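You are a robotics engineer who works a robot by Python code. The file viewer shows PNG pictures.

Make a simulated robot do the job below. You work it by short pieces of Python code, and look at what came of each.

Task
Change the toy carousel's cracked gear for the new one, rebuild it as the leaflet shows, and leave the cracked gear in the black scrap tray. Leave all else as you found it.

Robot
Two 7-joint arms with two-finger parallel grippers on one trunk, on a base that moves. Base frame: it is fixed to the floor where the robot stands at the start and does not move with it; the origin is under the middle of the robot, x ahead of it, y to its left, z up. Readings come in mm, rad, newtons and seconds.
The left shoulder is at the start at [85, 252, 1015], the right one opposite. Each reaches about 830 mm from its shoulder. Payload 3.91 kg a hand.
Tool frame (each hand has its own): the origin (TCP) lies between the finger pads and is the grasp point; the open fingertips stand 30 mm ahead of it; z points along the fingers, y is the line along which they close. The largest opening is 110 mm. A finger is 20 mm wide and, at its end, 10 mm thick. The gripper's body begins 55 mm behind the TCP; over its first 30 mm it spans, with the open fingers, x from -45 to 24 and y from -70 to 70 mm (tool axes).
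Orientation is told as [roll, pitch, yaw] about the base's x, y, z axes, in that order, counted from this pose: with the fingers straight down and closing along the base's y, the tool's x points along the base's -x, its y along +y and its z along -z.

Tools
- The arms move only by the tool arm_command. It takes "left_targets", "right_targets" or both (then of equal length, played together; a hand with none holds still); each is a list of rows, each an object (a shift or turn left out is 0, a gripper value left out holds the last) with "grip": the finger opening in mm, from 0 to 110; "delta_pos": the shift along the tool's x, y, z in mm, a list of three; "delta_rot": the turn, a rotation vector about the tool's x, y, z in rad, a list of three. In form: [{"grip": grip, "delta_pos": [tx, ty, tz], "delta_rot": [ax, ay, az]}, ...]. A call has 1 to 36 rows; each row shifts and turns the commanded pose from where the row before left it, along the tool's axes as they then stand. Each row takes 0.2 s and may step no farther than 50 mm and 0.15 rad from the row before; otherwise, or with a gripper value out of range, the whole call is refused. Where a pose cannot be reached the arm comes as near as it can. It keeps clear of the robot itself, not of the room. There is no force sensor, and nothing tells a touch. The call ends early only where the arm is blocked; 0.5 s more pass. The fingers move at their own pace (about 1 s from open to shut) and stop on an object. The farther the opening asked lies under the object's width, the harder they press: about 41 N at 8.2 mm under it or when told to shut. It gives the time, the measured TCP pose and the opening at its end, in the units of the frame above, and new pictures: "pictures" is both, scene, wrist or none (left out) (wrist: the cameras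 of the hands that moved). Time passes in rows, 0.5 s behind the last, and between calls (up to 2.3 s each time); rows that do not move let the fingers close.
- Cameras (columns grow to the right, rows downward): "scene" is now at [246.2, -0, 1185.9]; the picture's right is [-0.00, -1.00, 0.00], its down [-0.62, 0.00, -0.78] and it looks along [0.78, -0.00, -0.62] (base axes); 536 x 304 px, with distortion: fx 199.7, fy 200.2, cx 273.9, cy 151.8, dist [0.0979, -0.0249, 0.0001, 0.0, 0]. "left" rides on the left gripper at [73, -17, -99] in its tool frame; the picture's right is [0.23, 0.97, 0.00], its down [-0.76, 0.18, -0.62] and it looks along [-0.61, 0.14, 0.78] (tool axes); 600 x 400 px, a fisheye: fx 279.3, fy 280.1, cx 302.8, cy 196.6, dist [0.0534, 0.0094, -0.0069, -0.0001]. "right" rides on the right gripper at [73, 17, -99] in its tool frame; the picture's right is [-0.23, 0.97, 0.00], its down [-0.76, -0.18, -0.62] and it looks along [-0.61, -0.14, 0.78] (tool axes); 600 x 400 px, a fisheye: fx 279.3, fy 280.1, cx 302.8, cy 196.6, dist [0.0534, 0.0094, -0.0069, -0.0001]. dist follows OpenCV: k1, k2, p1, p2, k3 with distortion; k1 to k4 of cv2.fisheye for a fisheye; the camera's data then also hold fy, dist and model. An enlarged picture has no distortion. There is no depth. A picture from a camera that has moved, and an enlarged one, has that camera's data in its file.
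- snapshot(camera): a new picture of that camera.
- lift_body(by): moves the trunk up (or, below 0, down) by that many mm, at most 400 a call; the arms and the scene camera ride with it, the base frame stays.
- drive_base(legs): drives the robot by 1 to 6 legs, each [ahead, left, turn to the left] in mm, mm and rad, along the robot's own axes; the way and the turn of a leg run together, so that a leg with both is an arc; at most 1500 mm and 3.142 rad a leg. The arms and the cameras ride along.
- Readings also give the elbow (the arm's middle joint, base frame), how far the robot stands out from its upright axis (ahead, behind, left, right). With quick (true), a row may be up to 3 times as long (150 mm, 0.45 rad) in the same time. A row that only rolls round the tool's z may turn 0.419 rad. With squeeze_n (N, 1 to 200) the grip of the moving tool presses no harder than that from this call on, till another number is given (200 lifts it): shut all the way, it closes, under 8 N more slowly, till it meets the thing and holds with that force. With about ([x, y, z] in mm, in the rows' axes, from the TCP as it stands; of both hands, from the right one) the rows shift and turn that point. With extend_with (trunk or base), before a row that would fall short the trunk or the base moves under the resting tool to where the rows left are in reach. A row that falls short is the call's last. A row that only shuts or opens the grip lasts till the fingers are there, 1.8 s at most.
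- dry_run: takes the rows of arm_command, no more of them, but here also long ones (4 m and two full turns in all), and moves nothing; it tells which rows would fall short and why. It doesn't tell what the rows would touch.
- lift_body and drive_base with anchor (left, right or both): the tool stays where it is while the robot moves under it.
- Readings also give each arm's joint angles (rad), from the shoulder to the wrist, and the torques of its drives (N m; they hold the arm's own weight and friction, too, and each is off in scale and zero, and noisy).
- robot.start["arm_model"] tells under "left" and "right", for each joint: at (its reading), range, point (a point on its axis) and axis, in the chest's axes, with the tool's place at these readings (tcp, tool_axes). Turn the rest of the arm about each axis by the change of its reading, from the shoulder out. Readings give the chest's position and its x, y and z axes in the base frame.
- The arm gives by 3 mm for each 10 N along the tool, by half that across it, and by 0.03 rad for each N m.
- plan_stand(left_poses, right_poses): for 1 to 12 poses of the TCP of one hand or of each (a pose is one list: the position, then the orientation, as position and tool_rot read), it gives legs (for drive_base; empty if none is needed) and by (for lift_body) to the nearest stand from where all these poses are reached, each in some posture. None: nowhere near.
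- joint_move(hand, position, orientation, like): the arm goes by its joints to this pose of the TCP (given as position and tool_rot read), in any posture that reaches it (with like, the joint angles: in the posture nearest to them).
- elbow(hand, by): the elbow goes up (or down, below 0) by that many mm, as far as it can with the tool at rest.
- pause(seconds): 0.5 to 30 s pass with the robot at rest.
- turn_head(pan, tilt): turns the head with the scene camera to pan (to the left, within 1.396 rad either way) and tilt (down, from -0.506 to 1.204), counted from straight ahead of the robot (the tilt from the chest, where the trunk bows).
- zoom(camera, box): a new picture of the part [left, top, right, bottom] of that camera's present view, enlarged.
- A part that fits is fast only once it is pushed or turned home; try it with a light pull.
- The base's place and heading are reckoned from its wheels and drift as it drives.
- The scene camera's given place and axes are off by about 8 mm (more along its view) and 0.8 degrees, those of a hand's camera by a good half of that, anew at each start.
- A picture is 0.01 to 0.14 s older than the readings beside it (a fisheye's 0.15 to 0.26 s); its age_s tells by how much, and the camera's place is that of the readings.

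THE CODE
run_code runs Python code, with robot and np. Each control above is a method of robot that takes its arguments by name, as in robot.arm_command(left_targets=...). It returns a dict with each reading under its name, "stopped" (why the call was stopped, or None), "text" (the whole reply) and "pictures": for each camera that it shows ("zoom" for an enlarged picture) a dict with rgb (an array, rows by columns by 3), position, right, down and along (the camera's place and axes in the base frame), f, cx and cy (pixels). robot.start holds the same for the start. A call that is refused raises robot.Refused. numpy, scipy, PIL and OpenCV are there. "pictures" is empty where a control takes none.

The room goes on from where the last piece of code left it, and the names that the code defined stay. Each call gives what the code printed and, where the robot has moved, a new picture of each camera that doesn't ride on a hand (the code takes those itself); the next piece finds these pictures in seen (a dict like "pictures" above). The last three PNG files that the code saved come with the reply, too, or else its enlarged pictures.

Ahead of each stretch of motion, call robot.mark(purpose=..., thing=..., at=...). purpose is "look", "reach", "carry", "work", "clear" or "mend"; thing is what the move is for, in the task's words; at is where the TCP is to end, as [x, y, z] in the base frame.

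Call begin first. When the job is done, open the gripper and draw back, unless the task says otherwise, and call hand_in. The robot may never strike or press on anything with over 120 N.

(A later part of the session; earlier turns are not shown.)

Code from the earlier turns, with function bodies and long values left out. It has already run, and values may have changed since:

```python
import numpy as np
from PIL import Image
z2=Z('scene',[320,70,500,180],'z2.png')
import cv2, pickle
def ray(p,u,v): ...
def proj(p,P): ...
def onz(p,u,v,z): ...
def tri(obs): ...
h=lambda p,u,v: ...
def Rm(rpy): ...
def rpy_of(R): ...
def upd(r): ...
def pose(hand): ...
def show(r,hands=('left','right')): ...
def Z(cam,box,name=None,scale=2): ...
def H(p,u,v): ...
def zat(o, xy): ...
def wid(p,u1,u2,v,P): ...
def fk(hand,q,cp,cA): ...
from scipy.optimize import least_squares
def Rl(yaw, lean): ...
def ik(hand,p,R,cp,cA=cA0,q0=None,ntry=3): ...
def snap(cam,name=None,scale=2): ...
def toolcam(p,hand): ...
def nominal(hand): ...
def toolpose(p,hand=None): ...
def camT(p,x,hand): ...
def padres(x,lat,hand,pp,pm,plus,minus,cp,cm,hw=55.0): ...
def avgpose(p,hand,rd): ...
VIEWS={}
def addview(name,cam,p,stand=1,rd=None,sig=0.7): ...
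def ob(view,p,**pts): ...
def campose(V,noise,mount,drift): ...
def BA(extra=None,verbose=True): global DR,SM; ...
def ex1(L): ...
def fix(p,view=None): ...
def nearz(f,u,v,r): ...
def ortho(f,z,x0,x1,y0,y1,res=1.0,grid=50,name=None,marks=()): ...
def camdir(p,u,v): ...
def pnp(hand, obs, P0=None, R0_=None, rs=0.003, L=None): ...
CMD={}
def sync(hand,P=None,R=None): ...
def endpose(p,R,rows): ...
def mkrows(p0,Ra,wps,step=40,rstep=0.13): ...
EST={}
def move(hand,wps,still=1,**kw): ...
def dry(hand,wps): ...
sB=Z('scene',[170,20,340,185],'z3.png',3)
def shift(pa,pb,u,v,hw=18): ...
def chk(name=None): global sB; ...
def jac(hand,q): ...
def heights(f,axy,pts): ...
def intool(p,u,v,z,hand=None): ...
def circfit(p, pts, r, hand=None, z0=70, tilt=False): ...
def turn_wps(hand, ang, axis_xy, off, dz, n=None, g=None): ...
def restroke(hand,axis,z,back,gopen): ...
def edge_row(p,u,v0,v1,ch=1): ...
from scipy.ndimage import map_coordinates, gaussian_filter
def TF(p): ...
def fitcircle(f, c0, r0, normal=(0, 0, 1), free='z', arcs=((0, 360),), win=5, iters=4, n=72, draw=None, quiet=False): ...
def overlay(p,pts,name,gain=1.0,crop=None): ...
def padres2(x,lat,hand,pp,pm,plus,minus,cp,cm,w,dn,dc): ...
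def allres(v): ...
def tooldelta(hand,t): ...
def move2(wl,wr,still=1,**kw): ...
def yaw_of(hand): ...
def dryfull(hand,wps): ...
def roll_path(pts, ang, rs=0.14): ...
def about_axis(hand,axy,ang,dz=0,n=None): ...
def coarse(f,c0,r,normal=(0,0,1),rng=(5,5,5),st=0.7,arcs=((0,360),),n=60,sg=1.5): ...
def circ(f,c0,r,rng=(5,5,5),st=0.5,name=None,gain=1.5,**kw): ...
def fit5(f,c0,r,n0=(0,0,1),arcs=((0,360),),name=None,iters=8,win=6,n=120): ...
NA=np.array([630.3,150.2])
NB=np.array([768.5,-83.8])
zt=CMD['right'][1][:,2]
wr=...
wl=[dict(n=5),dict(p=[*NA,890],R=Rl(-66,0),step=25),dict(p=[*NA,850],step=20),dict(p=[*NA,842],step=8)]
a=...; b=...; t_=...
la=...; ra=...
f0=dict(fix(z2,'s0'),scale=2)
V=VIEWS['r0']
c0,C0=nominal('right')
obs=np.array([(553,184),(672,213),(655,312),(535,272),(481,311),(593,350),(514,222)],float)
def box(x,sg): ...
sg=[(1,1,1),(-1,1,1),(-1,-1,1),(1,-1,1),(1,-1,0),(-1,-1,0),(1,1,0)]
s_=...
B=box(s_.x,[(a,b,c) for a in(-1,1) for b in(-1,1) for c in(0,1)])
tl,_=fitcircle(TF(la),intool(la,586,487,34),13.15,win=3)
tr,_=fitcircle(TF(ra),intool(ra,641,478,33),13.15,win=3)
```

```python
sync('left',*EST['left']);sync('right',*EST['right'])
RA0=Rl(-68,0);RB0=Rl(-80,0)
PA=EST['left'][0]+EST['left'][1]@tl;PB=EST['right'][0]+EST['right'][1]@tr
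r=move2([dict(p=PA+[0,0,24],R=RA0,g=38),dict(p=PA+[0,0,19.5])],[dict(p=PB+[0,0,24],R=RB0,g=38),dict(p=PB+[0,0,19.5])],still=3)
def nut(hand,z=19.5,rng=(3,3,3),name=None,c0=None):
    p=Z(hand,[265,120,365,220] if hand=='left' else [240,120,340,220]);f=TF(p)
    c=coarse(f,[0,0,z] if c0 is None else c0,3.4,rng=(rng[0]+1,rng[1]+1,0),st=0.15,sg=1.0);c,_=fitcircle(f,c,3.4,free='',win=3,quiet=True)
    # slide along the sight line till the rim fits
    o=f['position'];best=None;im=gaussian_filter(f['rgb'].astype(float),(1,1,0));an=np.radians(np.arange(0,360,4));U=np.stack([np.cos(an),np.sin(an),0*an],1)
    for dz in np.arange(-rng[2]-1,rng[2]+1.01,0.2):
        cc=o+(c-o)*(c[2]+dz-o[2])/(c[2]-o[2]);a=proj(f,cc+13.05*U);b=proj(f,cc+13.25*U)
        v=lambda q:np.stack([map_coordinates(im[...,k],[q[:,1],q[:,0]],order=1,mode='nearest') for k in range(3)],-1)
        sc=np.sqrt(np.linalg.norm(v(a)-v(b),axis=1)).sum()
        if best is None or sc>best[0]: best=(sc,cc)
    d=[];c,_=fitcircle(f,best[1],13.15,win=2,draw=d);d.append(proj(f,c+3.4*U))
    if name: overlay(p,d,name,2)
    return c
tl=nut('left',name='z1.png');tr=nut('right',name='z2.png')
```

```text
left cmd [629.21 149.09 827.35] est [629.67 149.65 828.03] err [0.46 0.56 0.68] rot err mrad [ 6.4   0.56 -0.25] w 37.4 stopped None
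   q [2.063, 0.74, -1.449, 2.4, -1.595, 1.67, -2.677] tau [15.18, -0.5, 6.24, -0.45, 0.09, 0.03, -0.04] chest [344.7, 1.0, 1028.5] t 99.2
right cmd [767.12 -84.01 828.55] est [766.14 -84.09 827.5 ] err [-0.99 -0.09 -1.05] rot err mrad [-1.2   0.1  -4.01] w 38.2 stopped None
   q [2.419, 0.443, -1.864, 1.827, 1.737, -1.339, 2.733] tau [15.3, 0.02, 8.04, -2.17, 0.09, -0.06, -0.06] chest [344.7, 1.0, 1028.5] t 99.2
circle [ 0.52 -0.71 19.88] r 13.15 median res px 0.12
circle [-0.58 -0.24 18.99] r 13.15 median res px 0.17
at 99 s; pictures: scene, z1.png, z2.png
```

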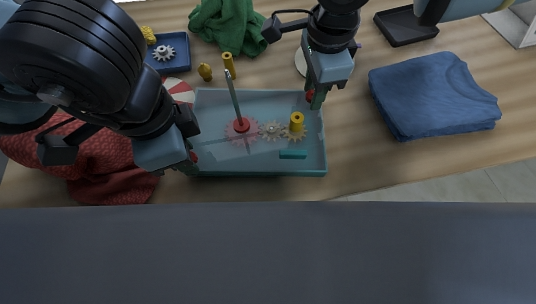

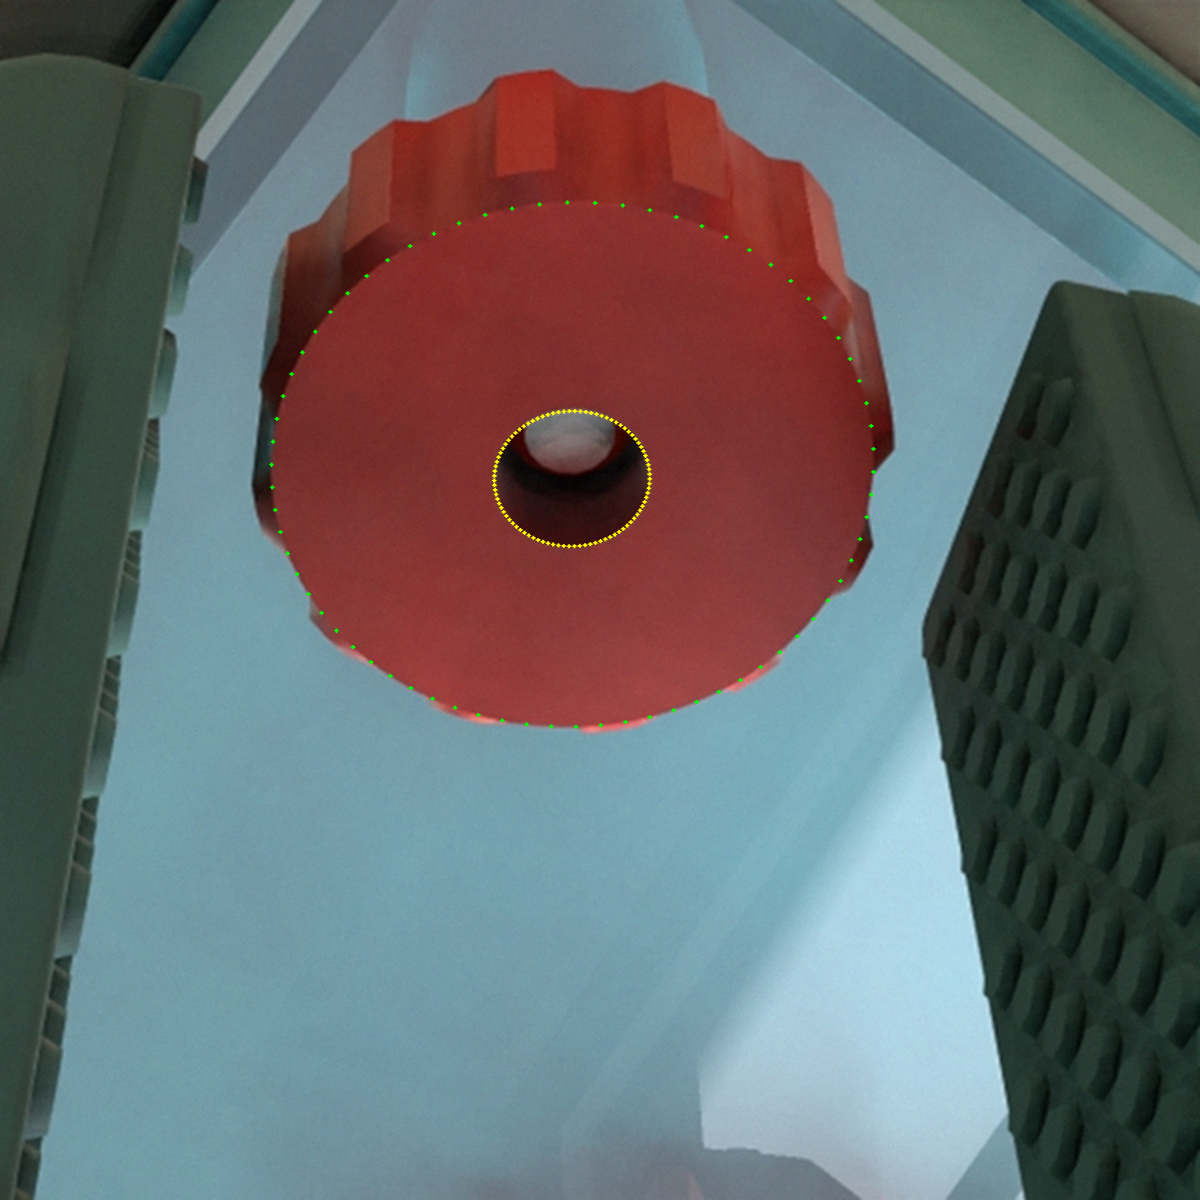

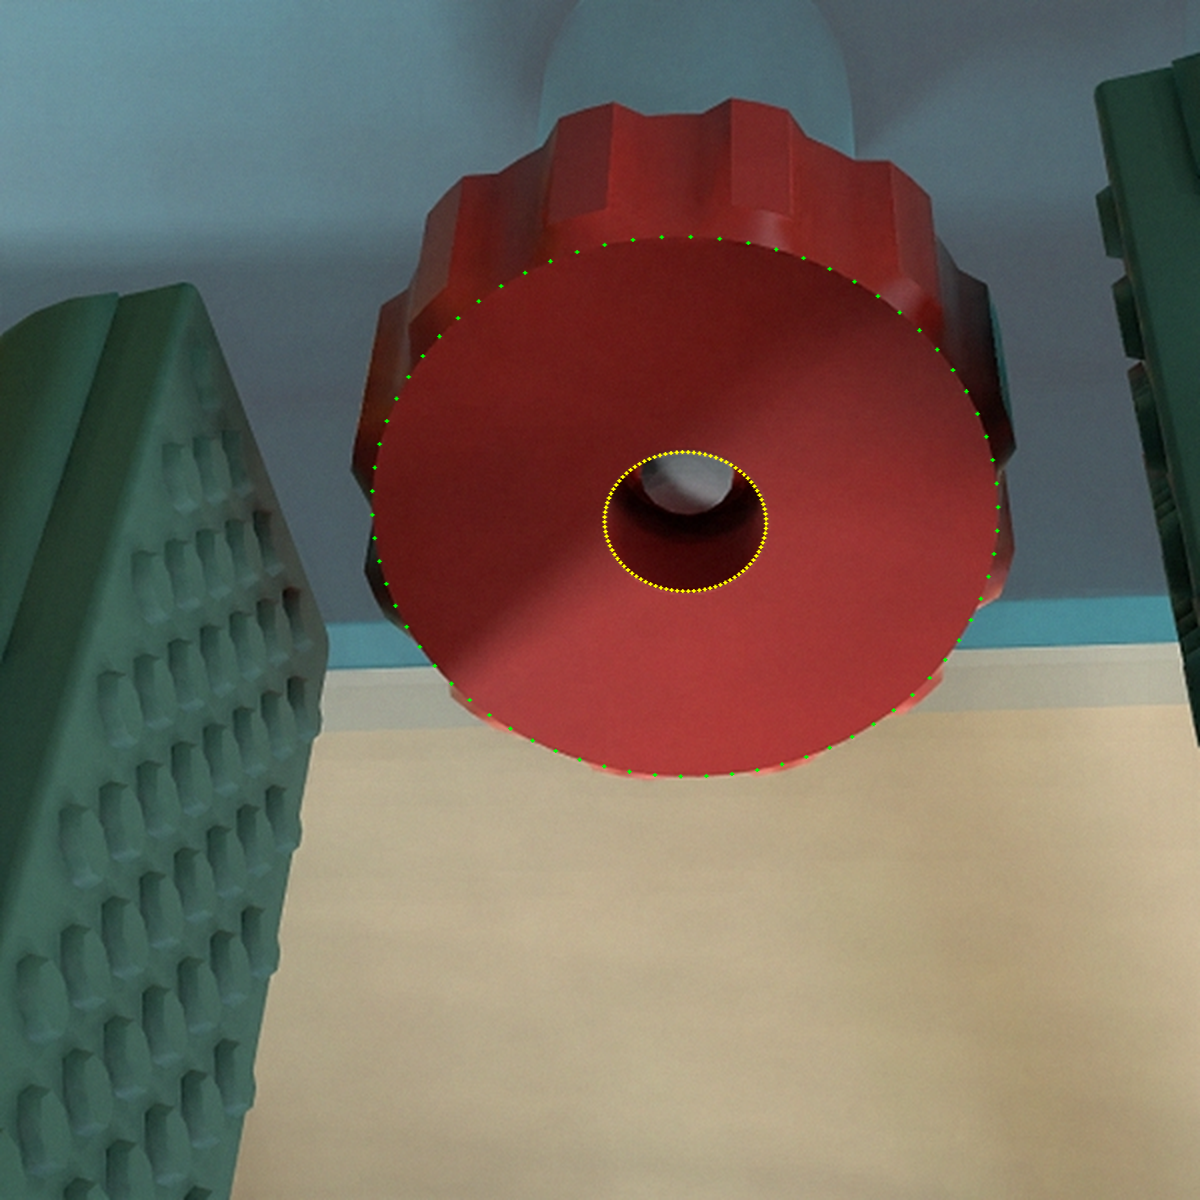

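```python
robot.mark(purpose='work',thing='two red nuts',at=[*PB[:2],829])
r=move2([dict(d=tooldelta('left',[tl[0],tl[1],0.3])),dict(g=0)],[dict(d=tooldelta('right',[tr[0],tr[1],-0.4])),dict(g=0)],still=0)
NUT0={h_:CMD[h_][0].copy() for h_ in CMD};TURN={'left':0,'right':0}
def roll(ang,dz): return [dict(d=[0,0,dz],rv=[0,0,-ang],rstep=0.41)]
def rollw(ang,dz,first=True):
    if first: a=np.sign(ang)*0.45;return [dict(rv=[0,0,-a],rstep=0.15)]+roll(ang-a,dz)
    return roll(ang,dz)
print(robot.dry_run(left_targets=mkrows(*CMD['left'],rollw(5.5,1.3)),right_targets=mkrows(*CMD['right'],rollw(5.5,1.3)))['text'])
```

```text
left cmd [628.35 149.31 827.05] est [628.27 149.26 826.38] err [-0.08 -0.06 -0.67] rot err mrad [5.48 0.74 0.73] w 25.2 stopped None
   q [2.059, 0.744, -1.449, 2.405, -1.597, 1.669, -2.676] tau [14.71, -0.28, 6.68, -1.21, -0.02, -0.01, -0.14] chest [344.7, 1.0, 1028.5] t 99.9
right cmd [766.99 -84.62 828.95] est [766.74 -84.37 826.89] err [-0.25  0.24 -2.06] rot err mrad [-2.93 -0.81 -0.75] w 26.1 stopped None
   q [2.419, 0.445, -1.864, 1.829, 1.737, -1.339, 2.733] tau [15.08, 0.2, 7.87, -2.05, 0.22, -0.16, -0.02] chest [344.7, 1.0, 1028.5] t 99.9
every row is in reach
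at 100 s; pictures: scene
```

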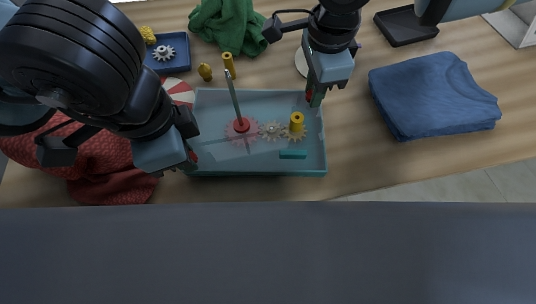

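```python
r=move2(rollw(5.5,1.1),rollw(5.5,1.1),still=2)
for h_ in TURN: TURN[h_]+=5.5
chk('z3.png')
tl=nut('left',name='z1.png');tr=nut('right',name='z2.png')
```

```text
left cmd [628.35 149.31 828.15] est [629.21 151.57 828.6 ] err [0.86 2.26 0.44] rot err mrad [-1.05 -3.52  5.58] w 24.9 stopped None
   q [2.025, 0.747, -1.4, 2.41, -1.602, 1.698, 2.829] tau [14.51, 0.69, 6.26, -0.03, 0.65, 0.61, 0.04] chest [344.5, -1.5, 1027.0] t 103.7
right cmd [766.99 -84.62 830.05] est [765.94 -83.79 828.68] err [-1.05  0.82 -1.37] rot err mrad [ 2.93 -0.16  0.87] w 26.0 stopped None
   q [2.278, 0.473, -1.681, 1.834, 1.637, -1.484, -2.749] tau [17.63, 0.55, 9.76, -2.69, -0.32, -0.22, -0.03] chest [344.5, -1.5, 1027.0] t 103.7
{'cloth': [0.6, 0.08, 0.88], 'nutA': None, 'nutB': None, 'knob': [-3.46, -0.61, 0.94], 'NR': [-3.98, -0.16, 0.98], 'NL': [-2.01, -1.2, 0.76]}
circle [-1.06  0.25 19.05] r 13.15 median res px 0.04
circle [ 0.29 -0.24 19.09] r 13.15 median res px 0.08
at 104 s; pictures: scene, z3.png, z1.png, z2.png
```

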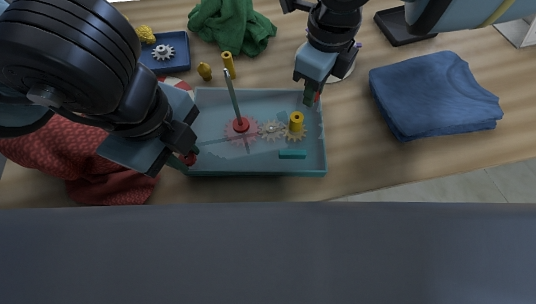

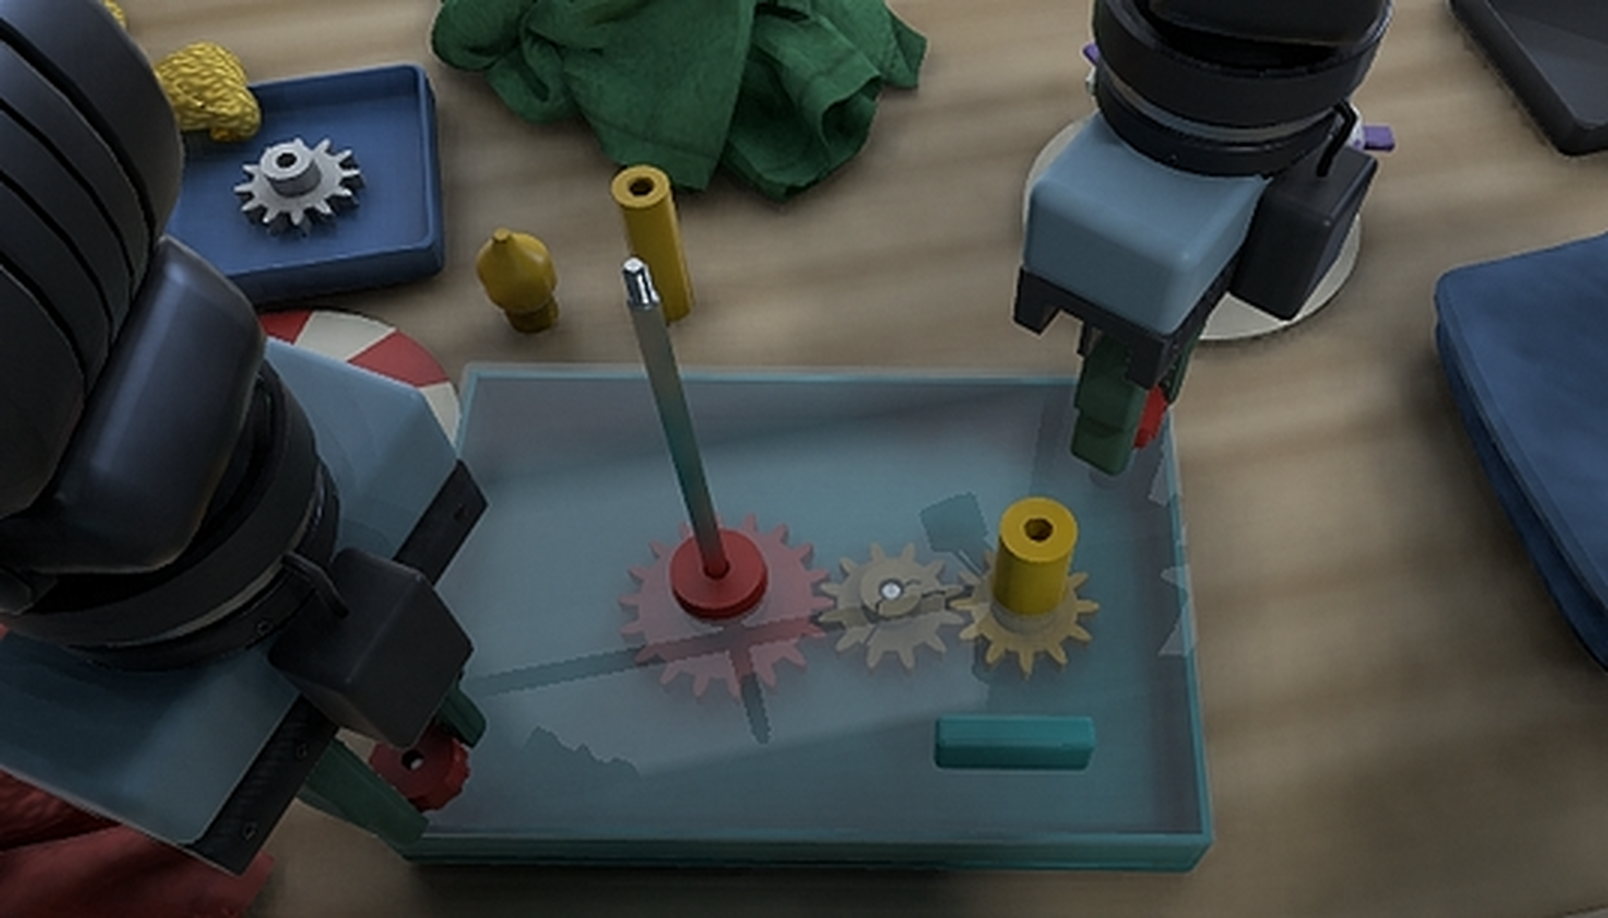

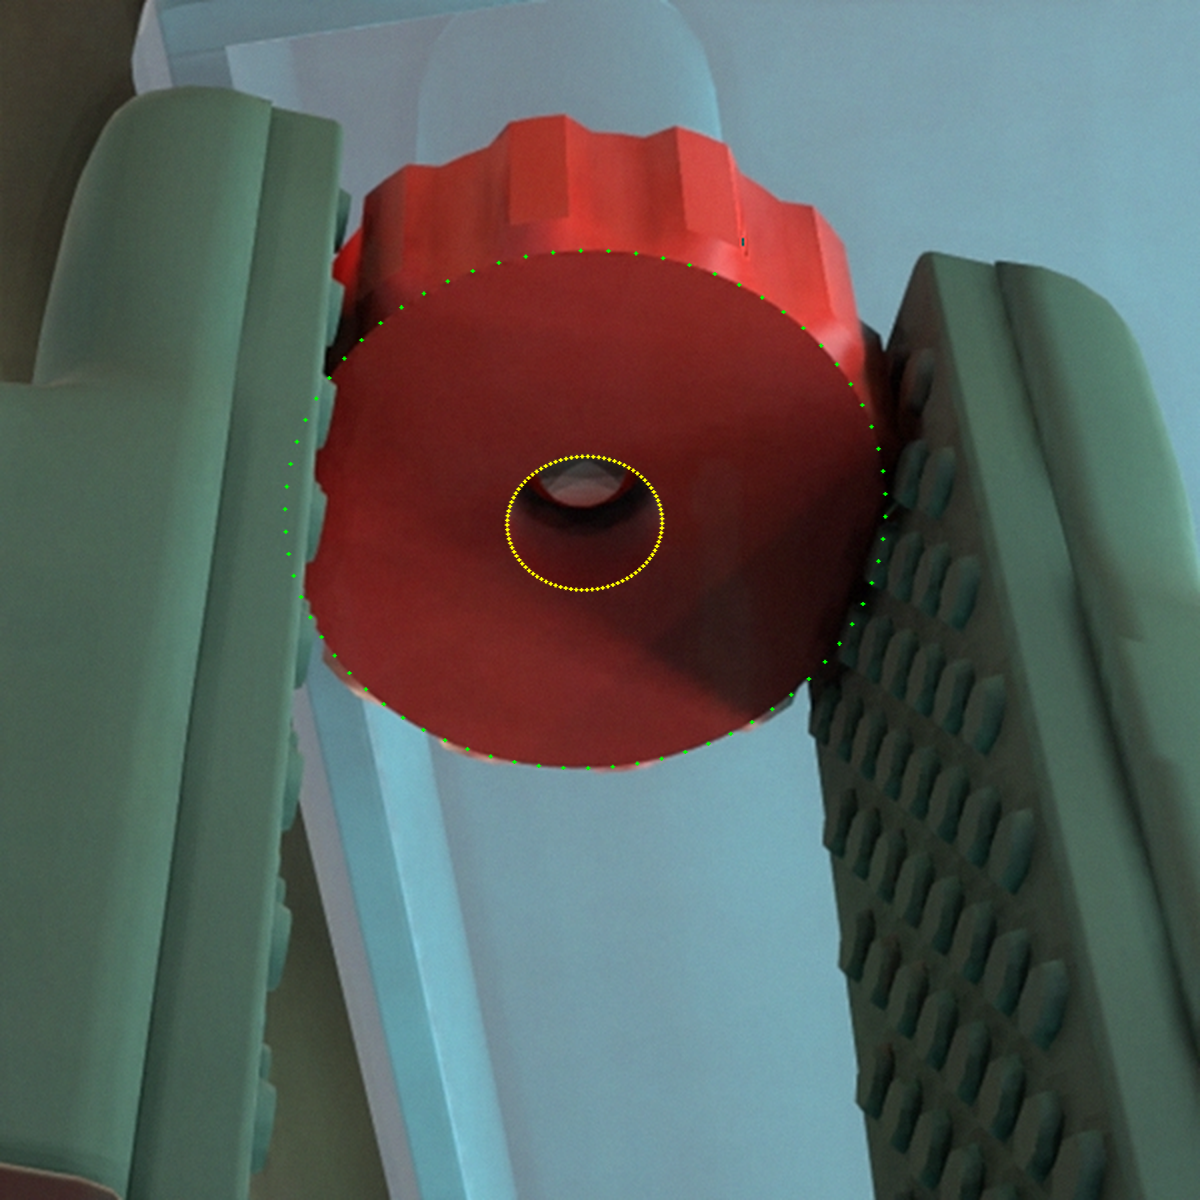

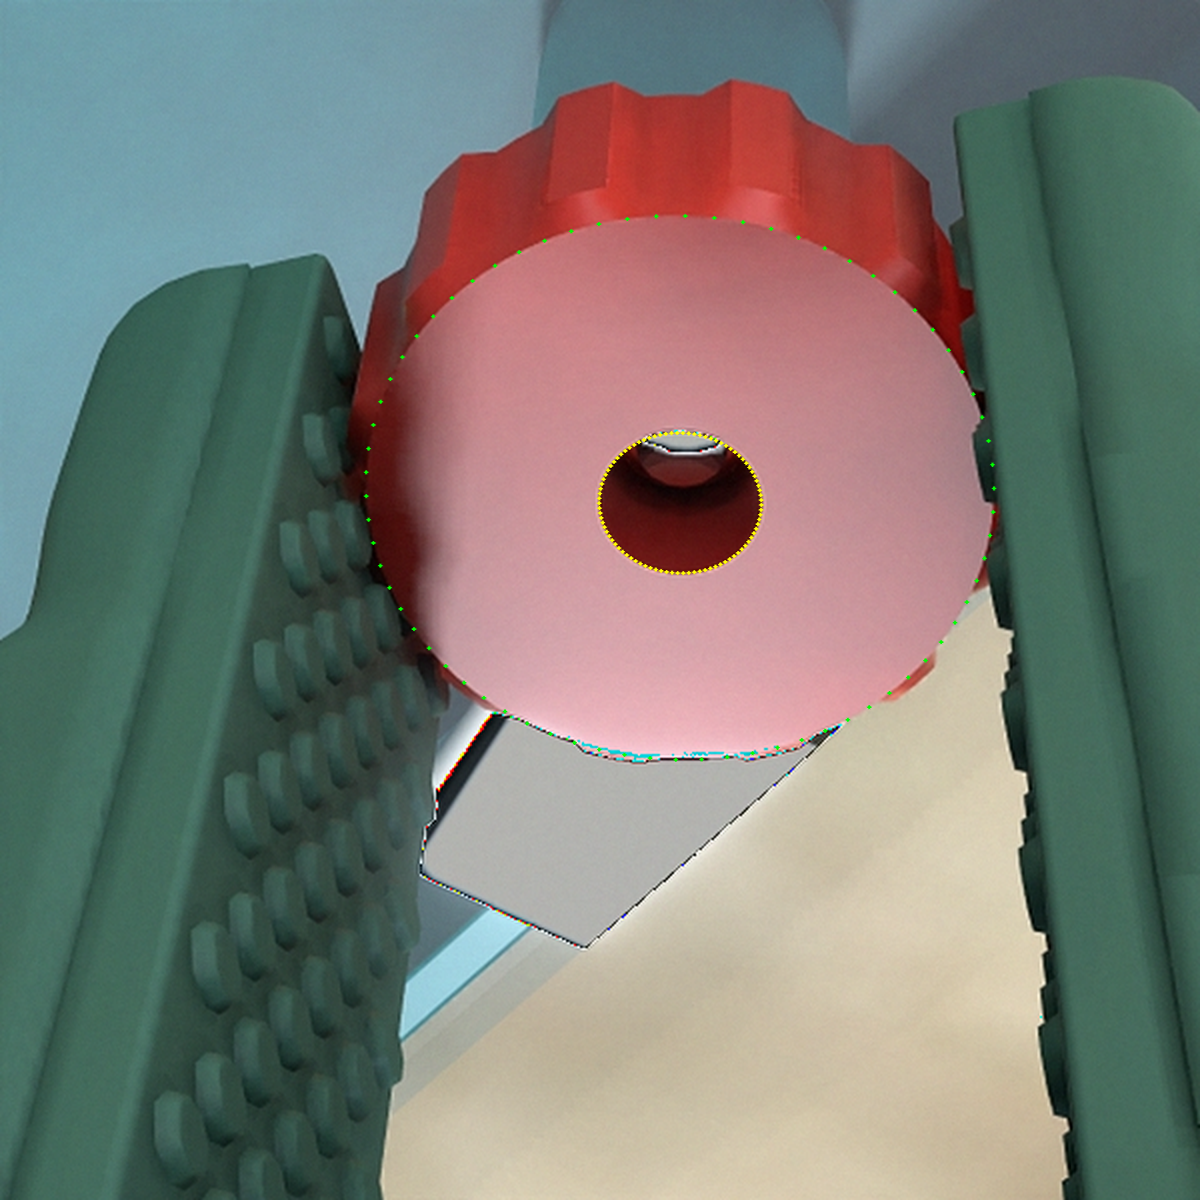

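```python
def overlay(p,pts,name,gain=1.0,crop=None):
    s=p.get('scale',2);im=np.array(Image.fromarray(np.clip(p['rgb'].astype(float)*gain,0,255).astype(np.uint8)).resize((p['rgb'].shape[1]*s,p['rgb'].shape[0]*s),Image.LANCZOS))
    cols=[(0,255,0),(255,255,0),(0,255,255),(255,0,255),(255,128,0)]
    for j,uv in enumerate(pts):
        for u,v in np.atleast_2d(uv):
            if abs(u)<5000 and abs(v)<5000: cv2.circle(im,(int(round(((u+.5)*s-.5)*16)),int(round(((v+.5)*s-.5)*16))),24,cols[j%5],-1,cv2.LINE_AA,4)
    Image.fromarray(im).save(name)
def windback(ang,dz=0,hands=('left','right'),g=38):
    w=[dict(d=[0,0,dz],g=g),dict(g=g)]+roll(ang,0)
    return move2(w,w,still=3) if len(hands)==2 else move(hands[0],w,still=3)
def centre_close(hands=('left','right'),z=19.3,gain=0.8):
    w={}
    for i,h_ in enumerate(hands):
        t=nut(h_,name='z%d.png'%(i+1));e=np.array([t[0],t[1],t[2]-z])
        if np.abs(e).max()>2.8: raise RuntimeError('check the fit')
        w[h_]=[dict(d=tooldelta(h_,gain*e)),dict(g=0)]
    return w
robot.mark(purpose='work',thing='two red nuts',at=[*PB[:2],831])
r=windback(-5.5)
w=centre_close()
r=move2(w['left']+roll(5.5,1.1),w['right']+roll(5.5,1.1),still=2)
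for h_ in TURN: TURN[h_]+=5.5
chk('z3.png')
tl=nut('left',name='z1.png');tr=nut('right',name='z2.png')
```

```text
left cmd [628.35 149.31 828.15] est [628.62 150.97 828.65] err [0.26 1.66 0.5 ] rot err mrad [ 4.78  4.21 -0.73] w 37.7 stopped None
   q [2.047, 0.747, -1.431, 2.405, -1.593, 1.679, -2.681] tau [15.42, -0.12, 6.57, -0.39, 0.16, 0.1, 0.02] chest [344.7, -0.3, 1030.0] t 107.9
right cmd [766.99 -84.62 830.05] est [766.63 -83.81 829.89] err [-0.37  0.81 -0.17] rot err mrad [ 1.72 -5.1  -2.05] w 38.4 stopped None
   q [2.443, 0.442, -1.888, 1.833, 1.752, -1.316, 2.73] tau [15.76, 0.31, 8.04, -2.08, 0.07, -0.08, -0.1] chest [344.7, -0.3, 1030.0] t 107.9
circle [-1.33  0.84 19.41] r 13.15 median res px 0.13
circle [ 0.48  0.61 19.82] r 13.15 median res px 0.24
left cmd [629.37 148.58 829.16] est [629.8  150.3  829.28] err [0.43 1.72 0.12] rot err mrad [0.13 0.3  2.99] w 24.9 stopped None
   q [2.039, 0.745, -1.401, 2.407, -1.587, 1.696, 2.826] tau [14.44, -0.86, 6.22, -0.43, -0.08, 0.03, -0.07] chest [345.7, 0.4, 1025.3] t 111.8
right cmd [767.4  -84.15 830.73] est [766.72 -83.3  830.74] err [-0.68  0.85  0.  ] rot err mrad [ 3.4  -1.27 -0.55] w 26.1 stopped None
   q [2.279, 0.473, -1.67, 1.831, 1.641, -1.494, -2.751] tau [14.9, -0.63, 8.26, -2.37, 0.02, 0.03, -0.02] chest [345.7, 0.4, 1025.3] t 111.8
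{'cloth': [1.14, -0.71, 0.88], 'nutA': None, 'nutB': None, 'knob': [-3.1, -1.5, 0.95], 'NR': [-3.59, -0.56, 0.98], 'NL': [-3.23, -2.14, 0.75]}
circle [-0.5   0.24 19.88] r 13.15 median res px 0.05
circle [-0.37 -0.25 20.62] r 13.15 median res px 0.13
at 112 s; pictures: scene, z3.png, z1.png, z2.png
```

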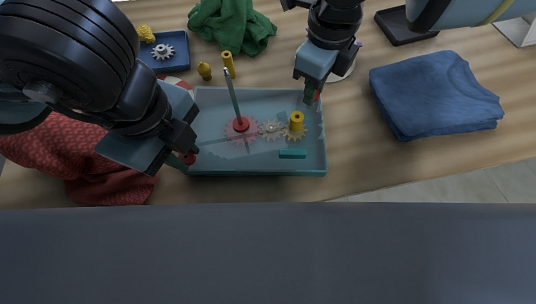

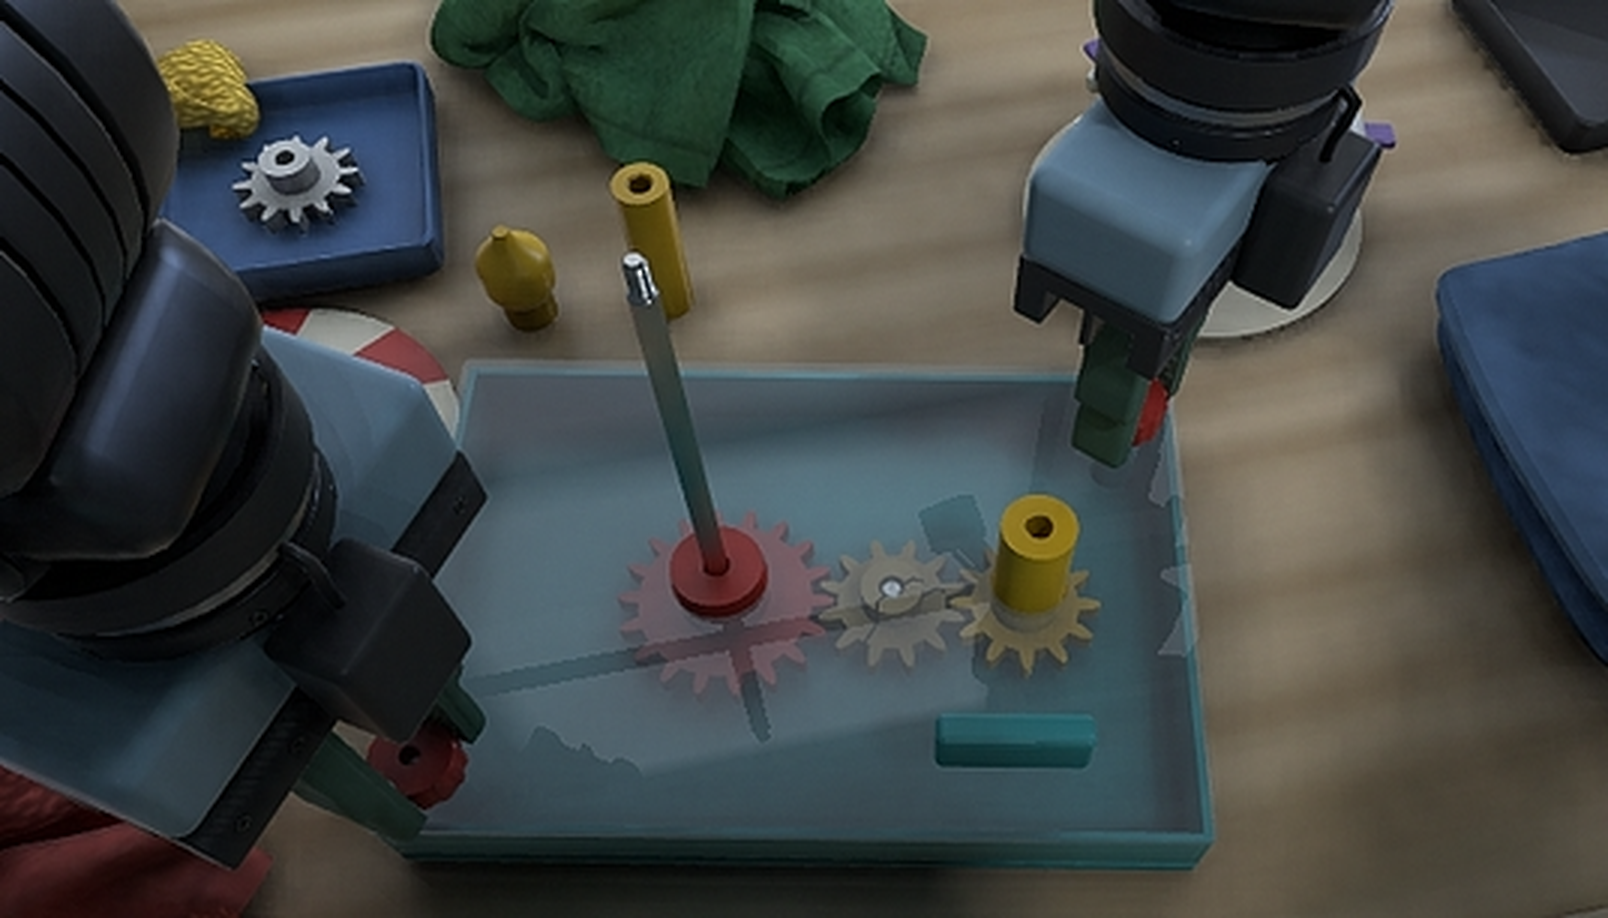

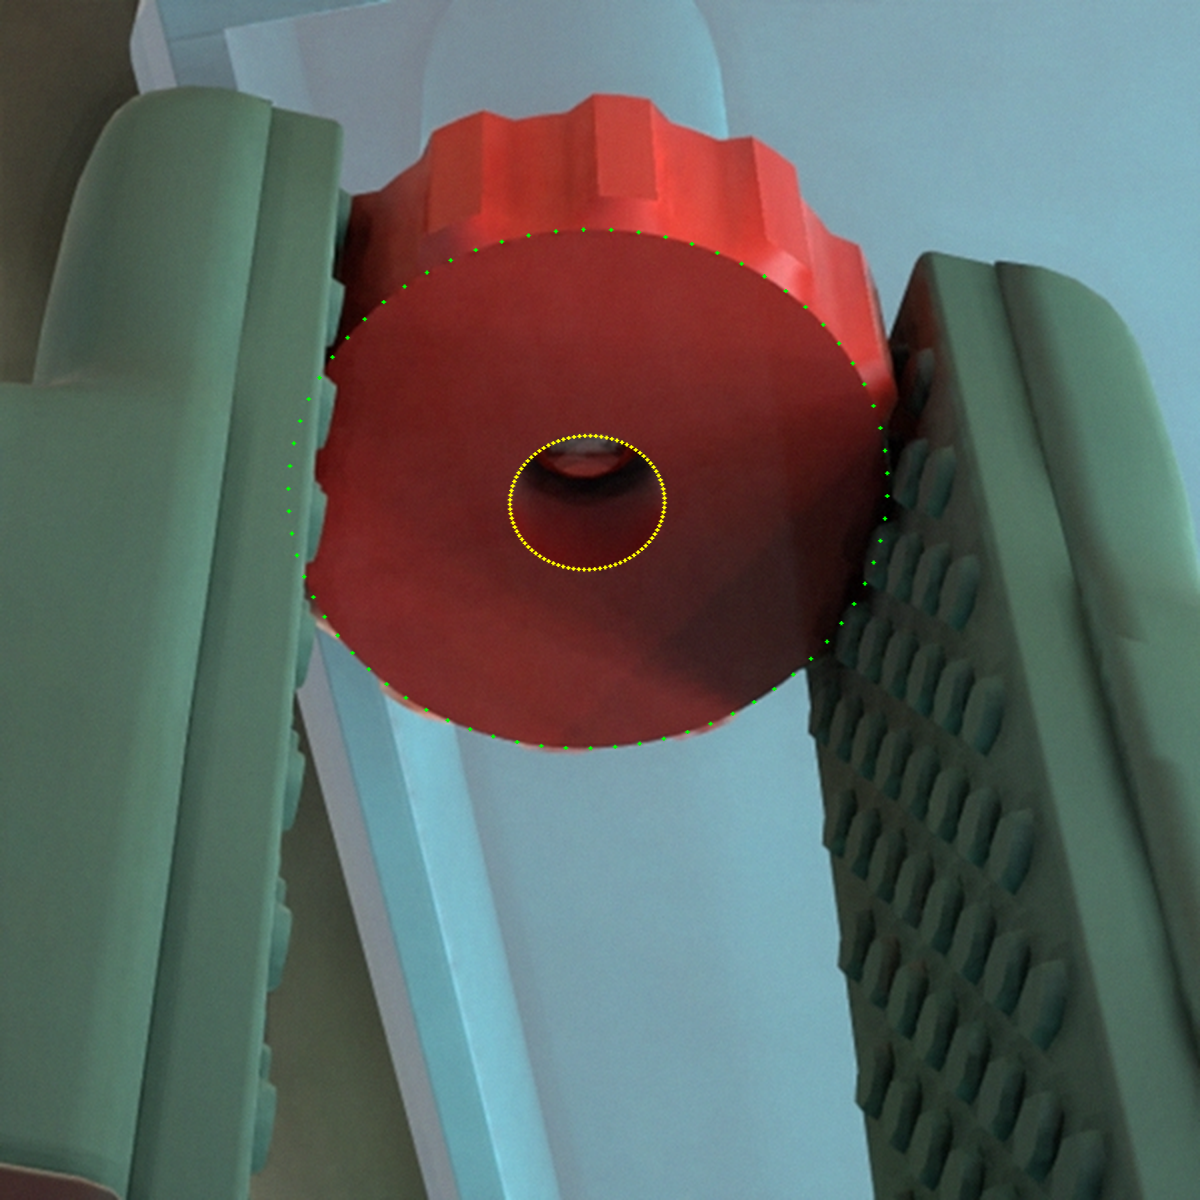

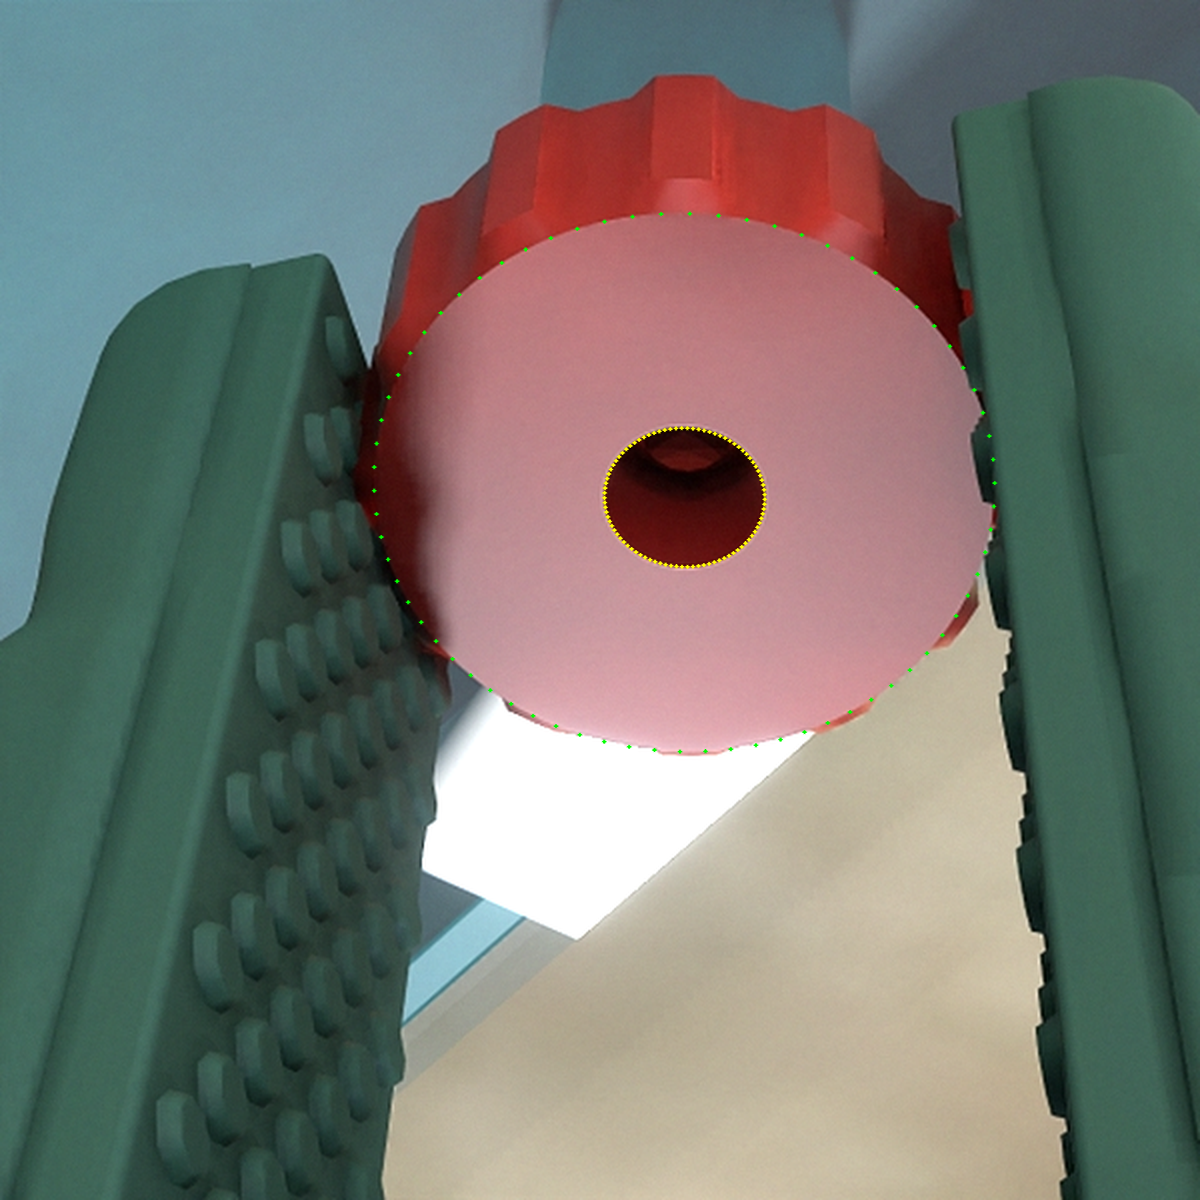

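```python
robot.mark(purpose='work',thing='two red nuts',at=[*PB[:2],834])
for k,dz in enumerate((1.1,2.3)):
    r=windback(-5.5)
    w=centre_close()
    r=move2(w['left']+roll(5.5,dz),w['right']+roll(5.5,dz),still=2)
    for h_ in TURN: TURN[h_]+=5.5
    if k==0: sP=Z('scene',[170,20,340,185],None,3)
chk('z3.png')
print('fingers',shift(sP,sB,400,800,12),shift(sP,sB,1105,440,12),'base',shift(sP,sB,1020,740),shift(sP,sB,720,580))
tl=nut('left',name='z1.png');tr=nut('right',name='z2.png')
```

```text
left cmd [629.37 148.58 829.16] est [629.44 149.35 829.69] err [0.07 0.77 0.53] rot err mrad [ 6.5   2.12 -2.28] w 38.0 stopped None
   q [2.049, 0.74, -1.421, 2.402, -1.587, 1.689, -2.677] tau [14.63, -0.06, 6.21, -0.65, 0.05, 0.06, -0.03] chest [344.6, -0.4, 1027.0] t 116.0
right cmd [767.4  -84.15 830.73] est [766.72 -83.07 830.33] err [-0.68  1.08 -0.41] rot err mrad [ 0.07 -5.32 -0.46] w 38.0 stopped None
   q [2.429, 0.445, -1.859, 1.831, 1.742, -1.34, 2.733] tau [15.11, -0.19, 7.91, -2.27, 0.05, 0.0, -0.06] chest [344.6, -0.4, 1027.0] t 116.0
circle [-0.04  0.46 19.92] r 13.15 median res px 0.1
circle [-0.41 -0.36 20.94] r 13.15 median res px 0.24
left cmd [629.72 148.68 829.76] est [630.26 149.8  830.95] err [0.54 1.12 1.19] rot err mrad [-0.73  0.31 -0.19] w 24.9 stopped None
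   q [2.042, 0.744, -1.407, 2.402, -1.587, 1.693, 2.819] tau [15.34, -0.87, 6.59, -0.67, 0.21, 0.43, 0.01] chest [345.6, 1.2, 1026.6] t 119.9
right cmd [767.18 -84.53 830.52] est [767.28 -83.34 830.9 ] err [0.1  1.18 0.38] rot err mrad [ 4.   -2.15  0.25] w 26.2 stopped None
   q [2.269, 0.475, -1.662, 1.831, 1.634, -1.497, -2.752] tau [14.86, 0.52, 7.72, -1.97, -0.08, -0.45, -0.01] chest [345.6, 1.2, 1026.6] t 119.9
left cmd [629.72 148.68 829.76] est [630.9  150.45 832.08] err [1.17 1.76 2.32] rot err mrad [ 3.06  0.59 -3.06] w 38.2 stopped None
   q [2.068, 0.744, -1.419, 2.4, -1.571, 1.688, -2.683] tau [14.24, -1.02, 6.34, -0.91, 0.03, 0.02, 0.0] chest [345.9, -0.4, 1024.6] t 124.1
right cmd [767.18 -84.53 830.52] est [766.21 -84.25 831.3 ] err [-0.97  0.28  0.77] rot err mrad [-0.47 -3.08 -2.27] w 38.1 stopped None
   q [2.449, 0.445, -1.871, 1.834, 1.758, -1.335, 2.733] tau [14.54, -0.71, 8.0, -2.55, 0.0, -0.02, -0.06] chest [345.9, -0.4, 1024.6] t 124.1
circle [-0.25 -0.08 21.19] r 13.15 median res px 0.11
circle [ 0.05  0.12 20.47] r 13.15 median res px 0.19
left cmd [629.74 148.47 830.55] est [631.23 150.67 831.  ] err [1.49 2.2  0.45] rot err mrad [-0.67  1.62 -4.15] w 24.8 stopped None
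   q [2.039, 0.745, -1.4, 2.4, -1.587, 1.696, 2.813] tau [15.13, -0.59, 6.92, -0.85, 0.02, 0.17, -0.1] chest [344.1, -0.4, 1026.0] t 128.0
right cmd [767.27 -84.47 831.89] est [767.02 -83.52 830.84] err [-0.25  0.95 -1.05] rot err mrad [-0.39  0.16 -1.64] w 25.2 stopped None
   q [2.272, 0.473, -1.665, 1.829, 1.637, -1.499, -2.751] tau [17.19, 0.59, 10.42, -1.77, 0.05, -0.07, 0.04] chest [344.1, -0.4, 1026.0] t 128.0
{'cloth': [0.76, 0.09, 0.88], 'nutA': None, 'nutB': None, 'knob': [-2.82, -1.04, 0.95], 'NR': [-4.14, -0.17, 0.98], 'NL': [-2.54, -3.83, 0.75]}
fingers [-0.2  -0.52  0.97] [ 0.31 -0.25  1.  ] base [-0.47  0.01  1.  ] [ 0.11 -0.25  1.  ]
circle [-0.26  0.25 19.47] r 13.15 median res px 0.05
circle [-0.97 -0.25 19.53] r 13.15 median res px 0.1
at 128 s; pictures: scene, z3.png, z1.png, z2.png
```

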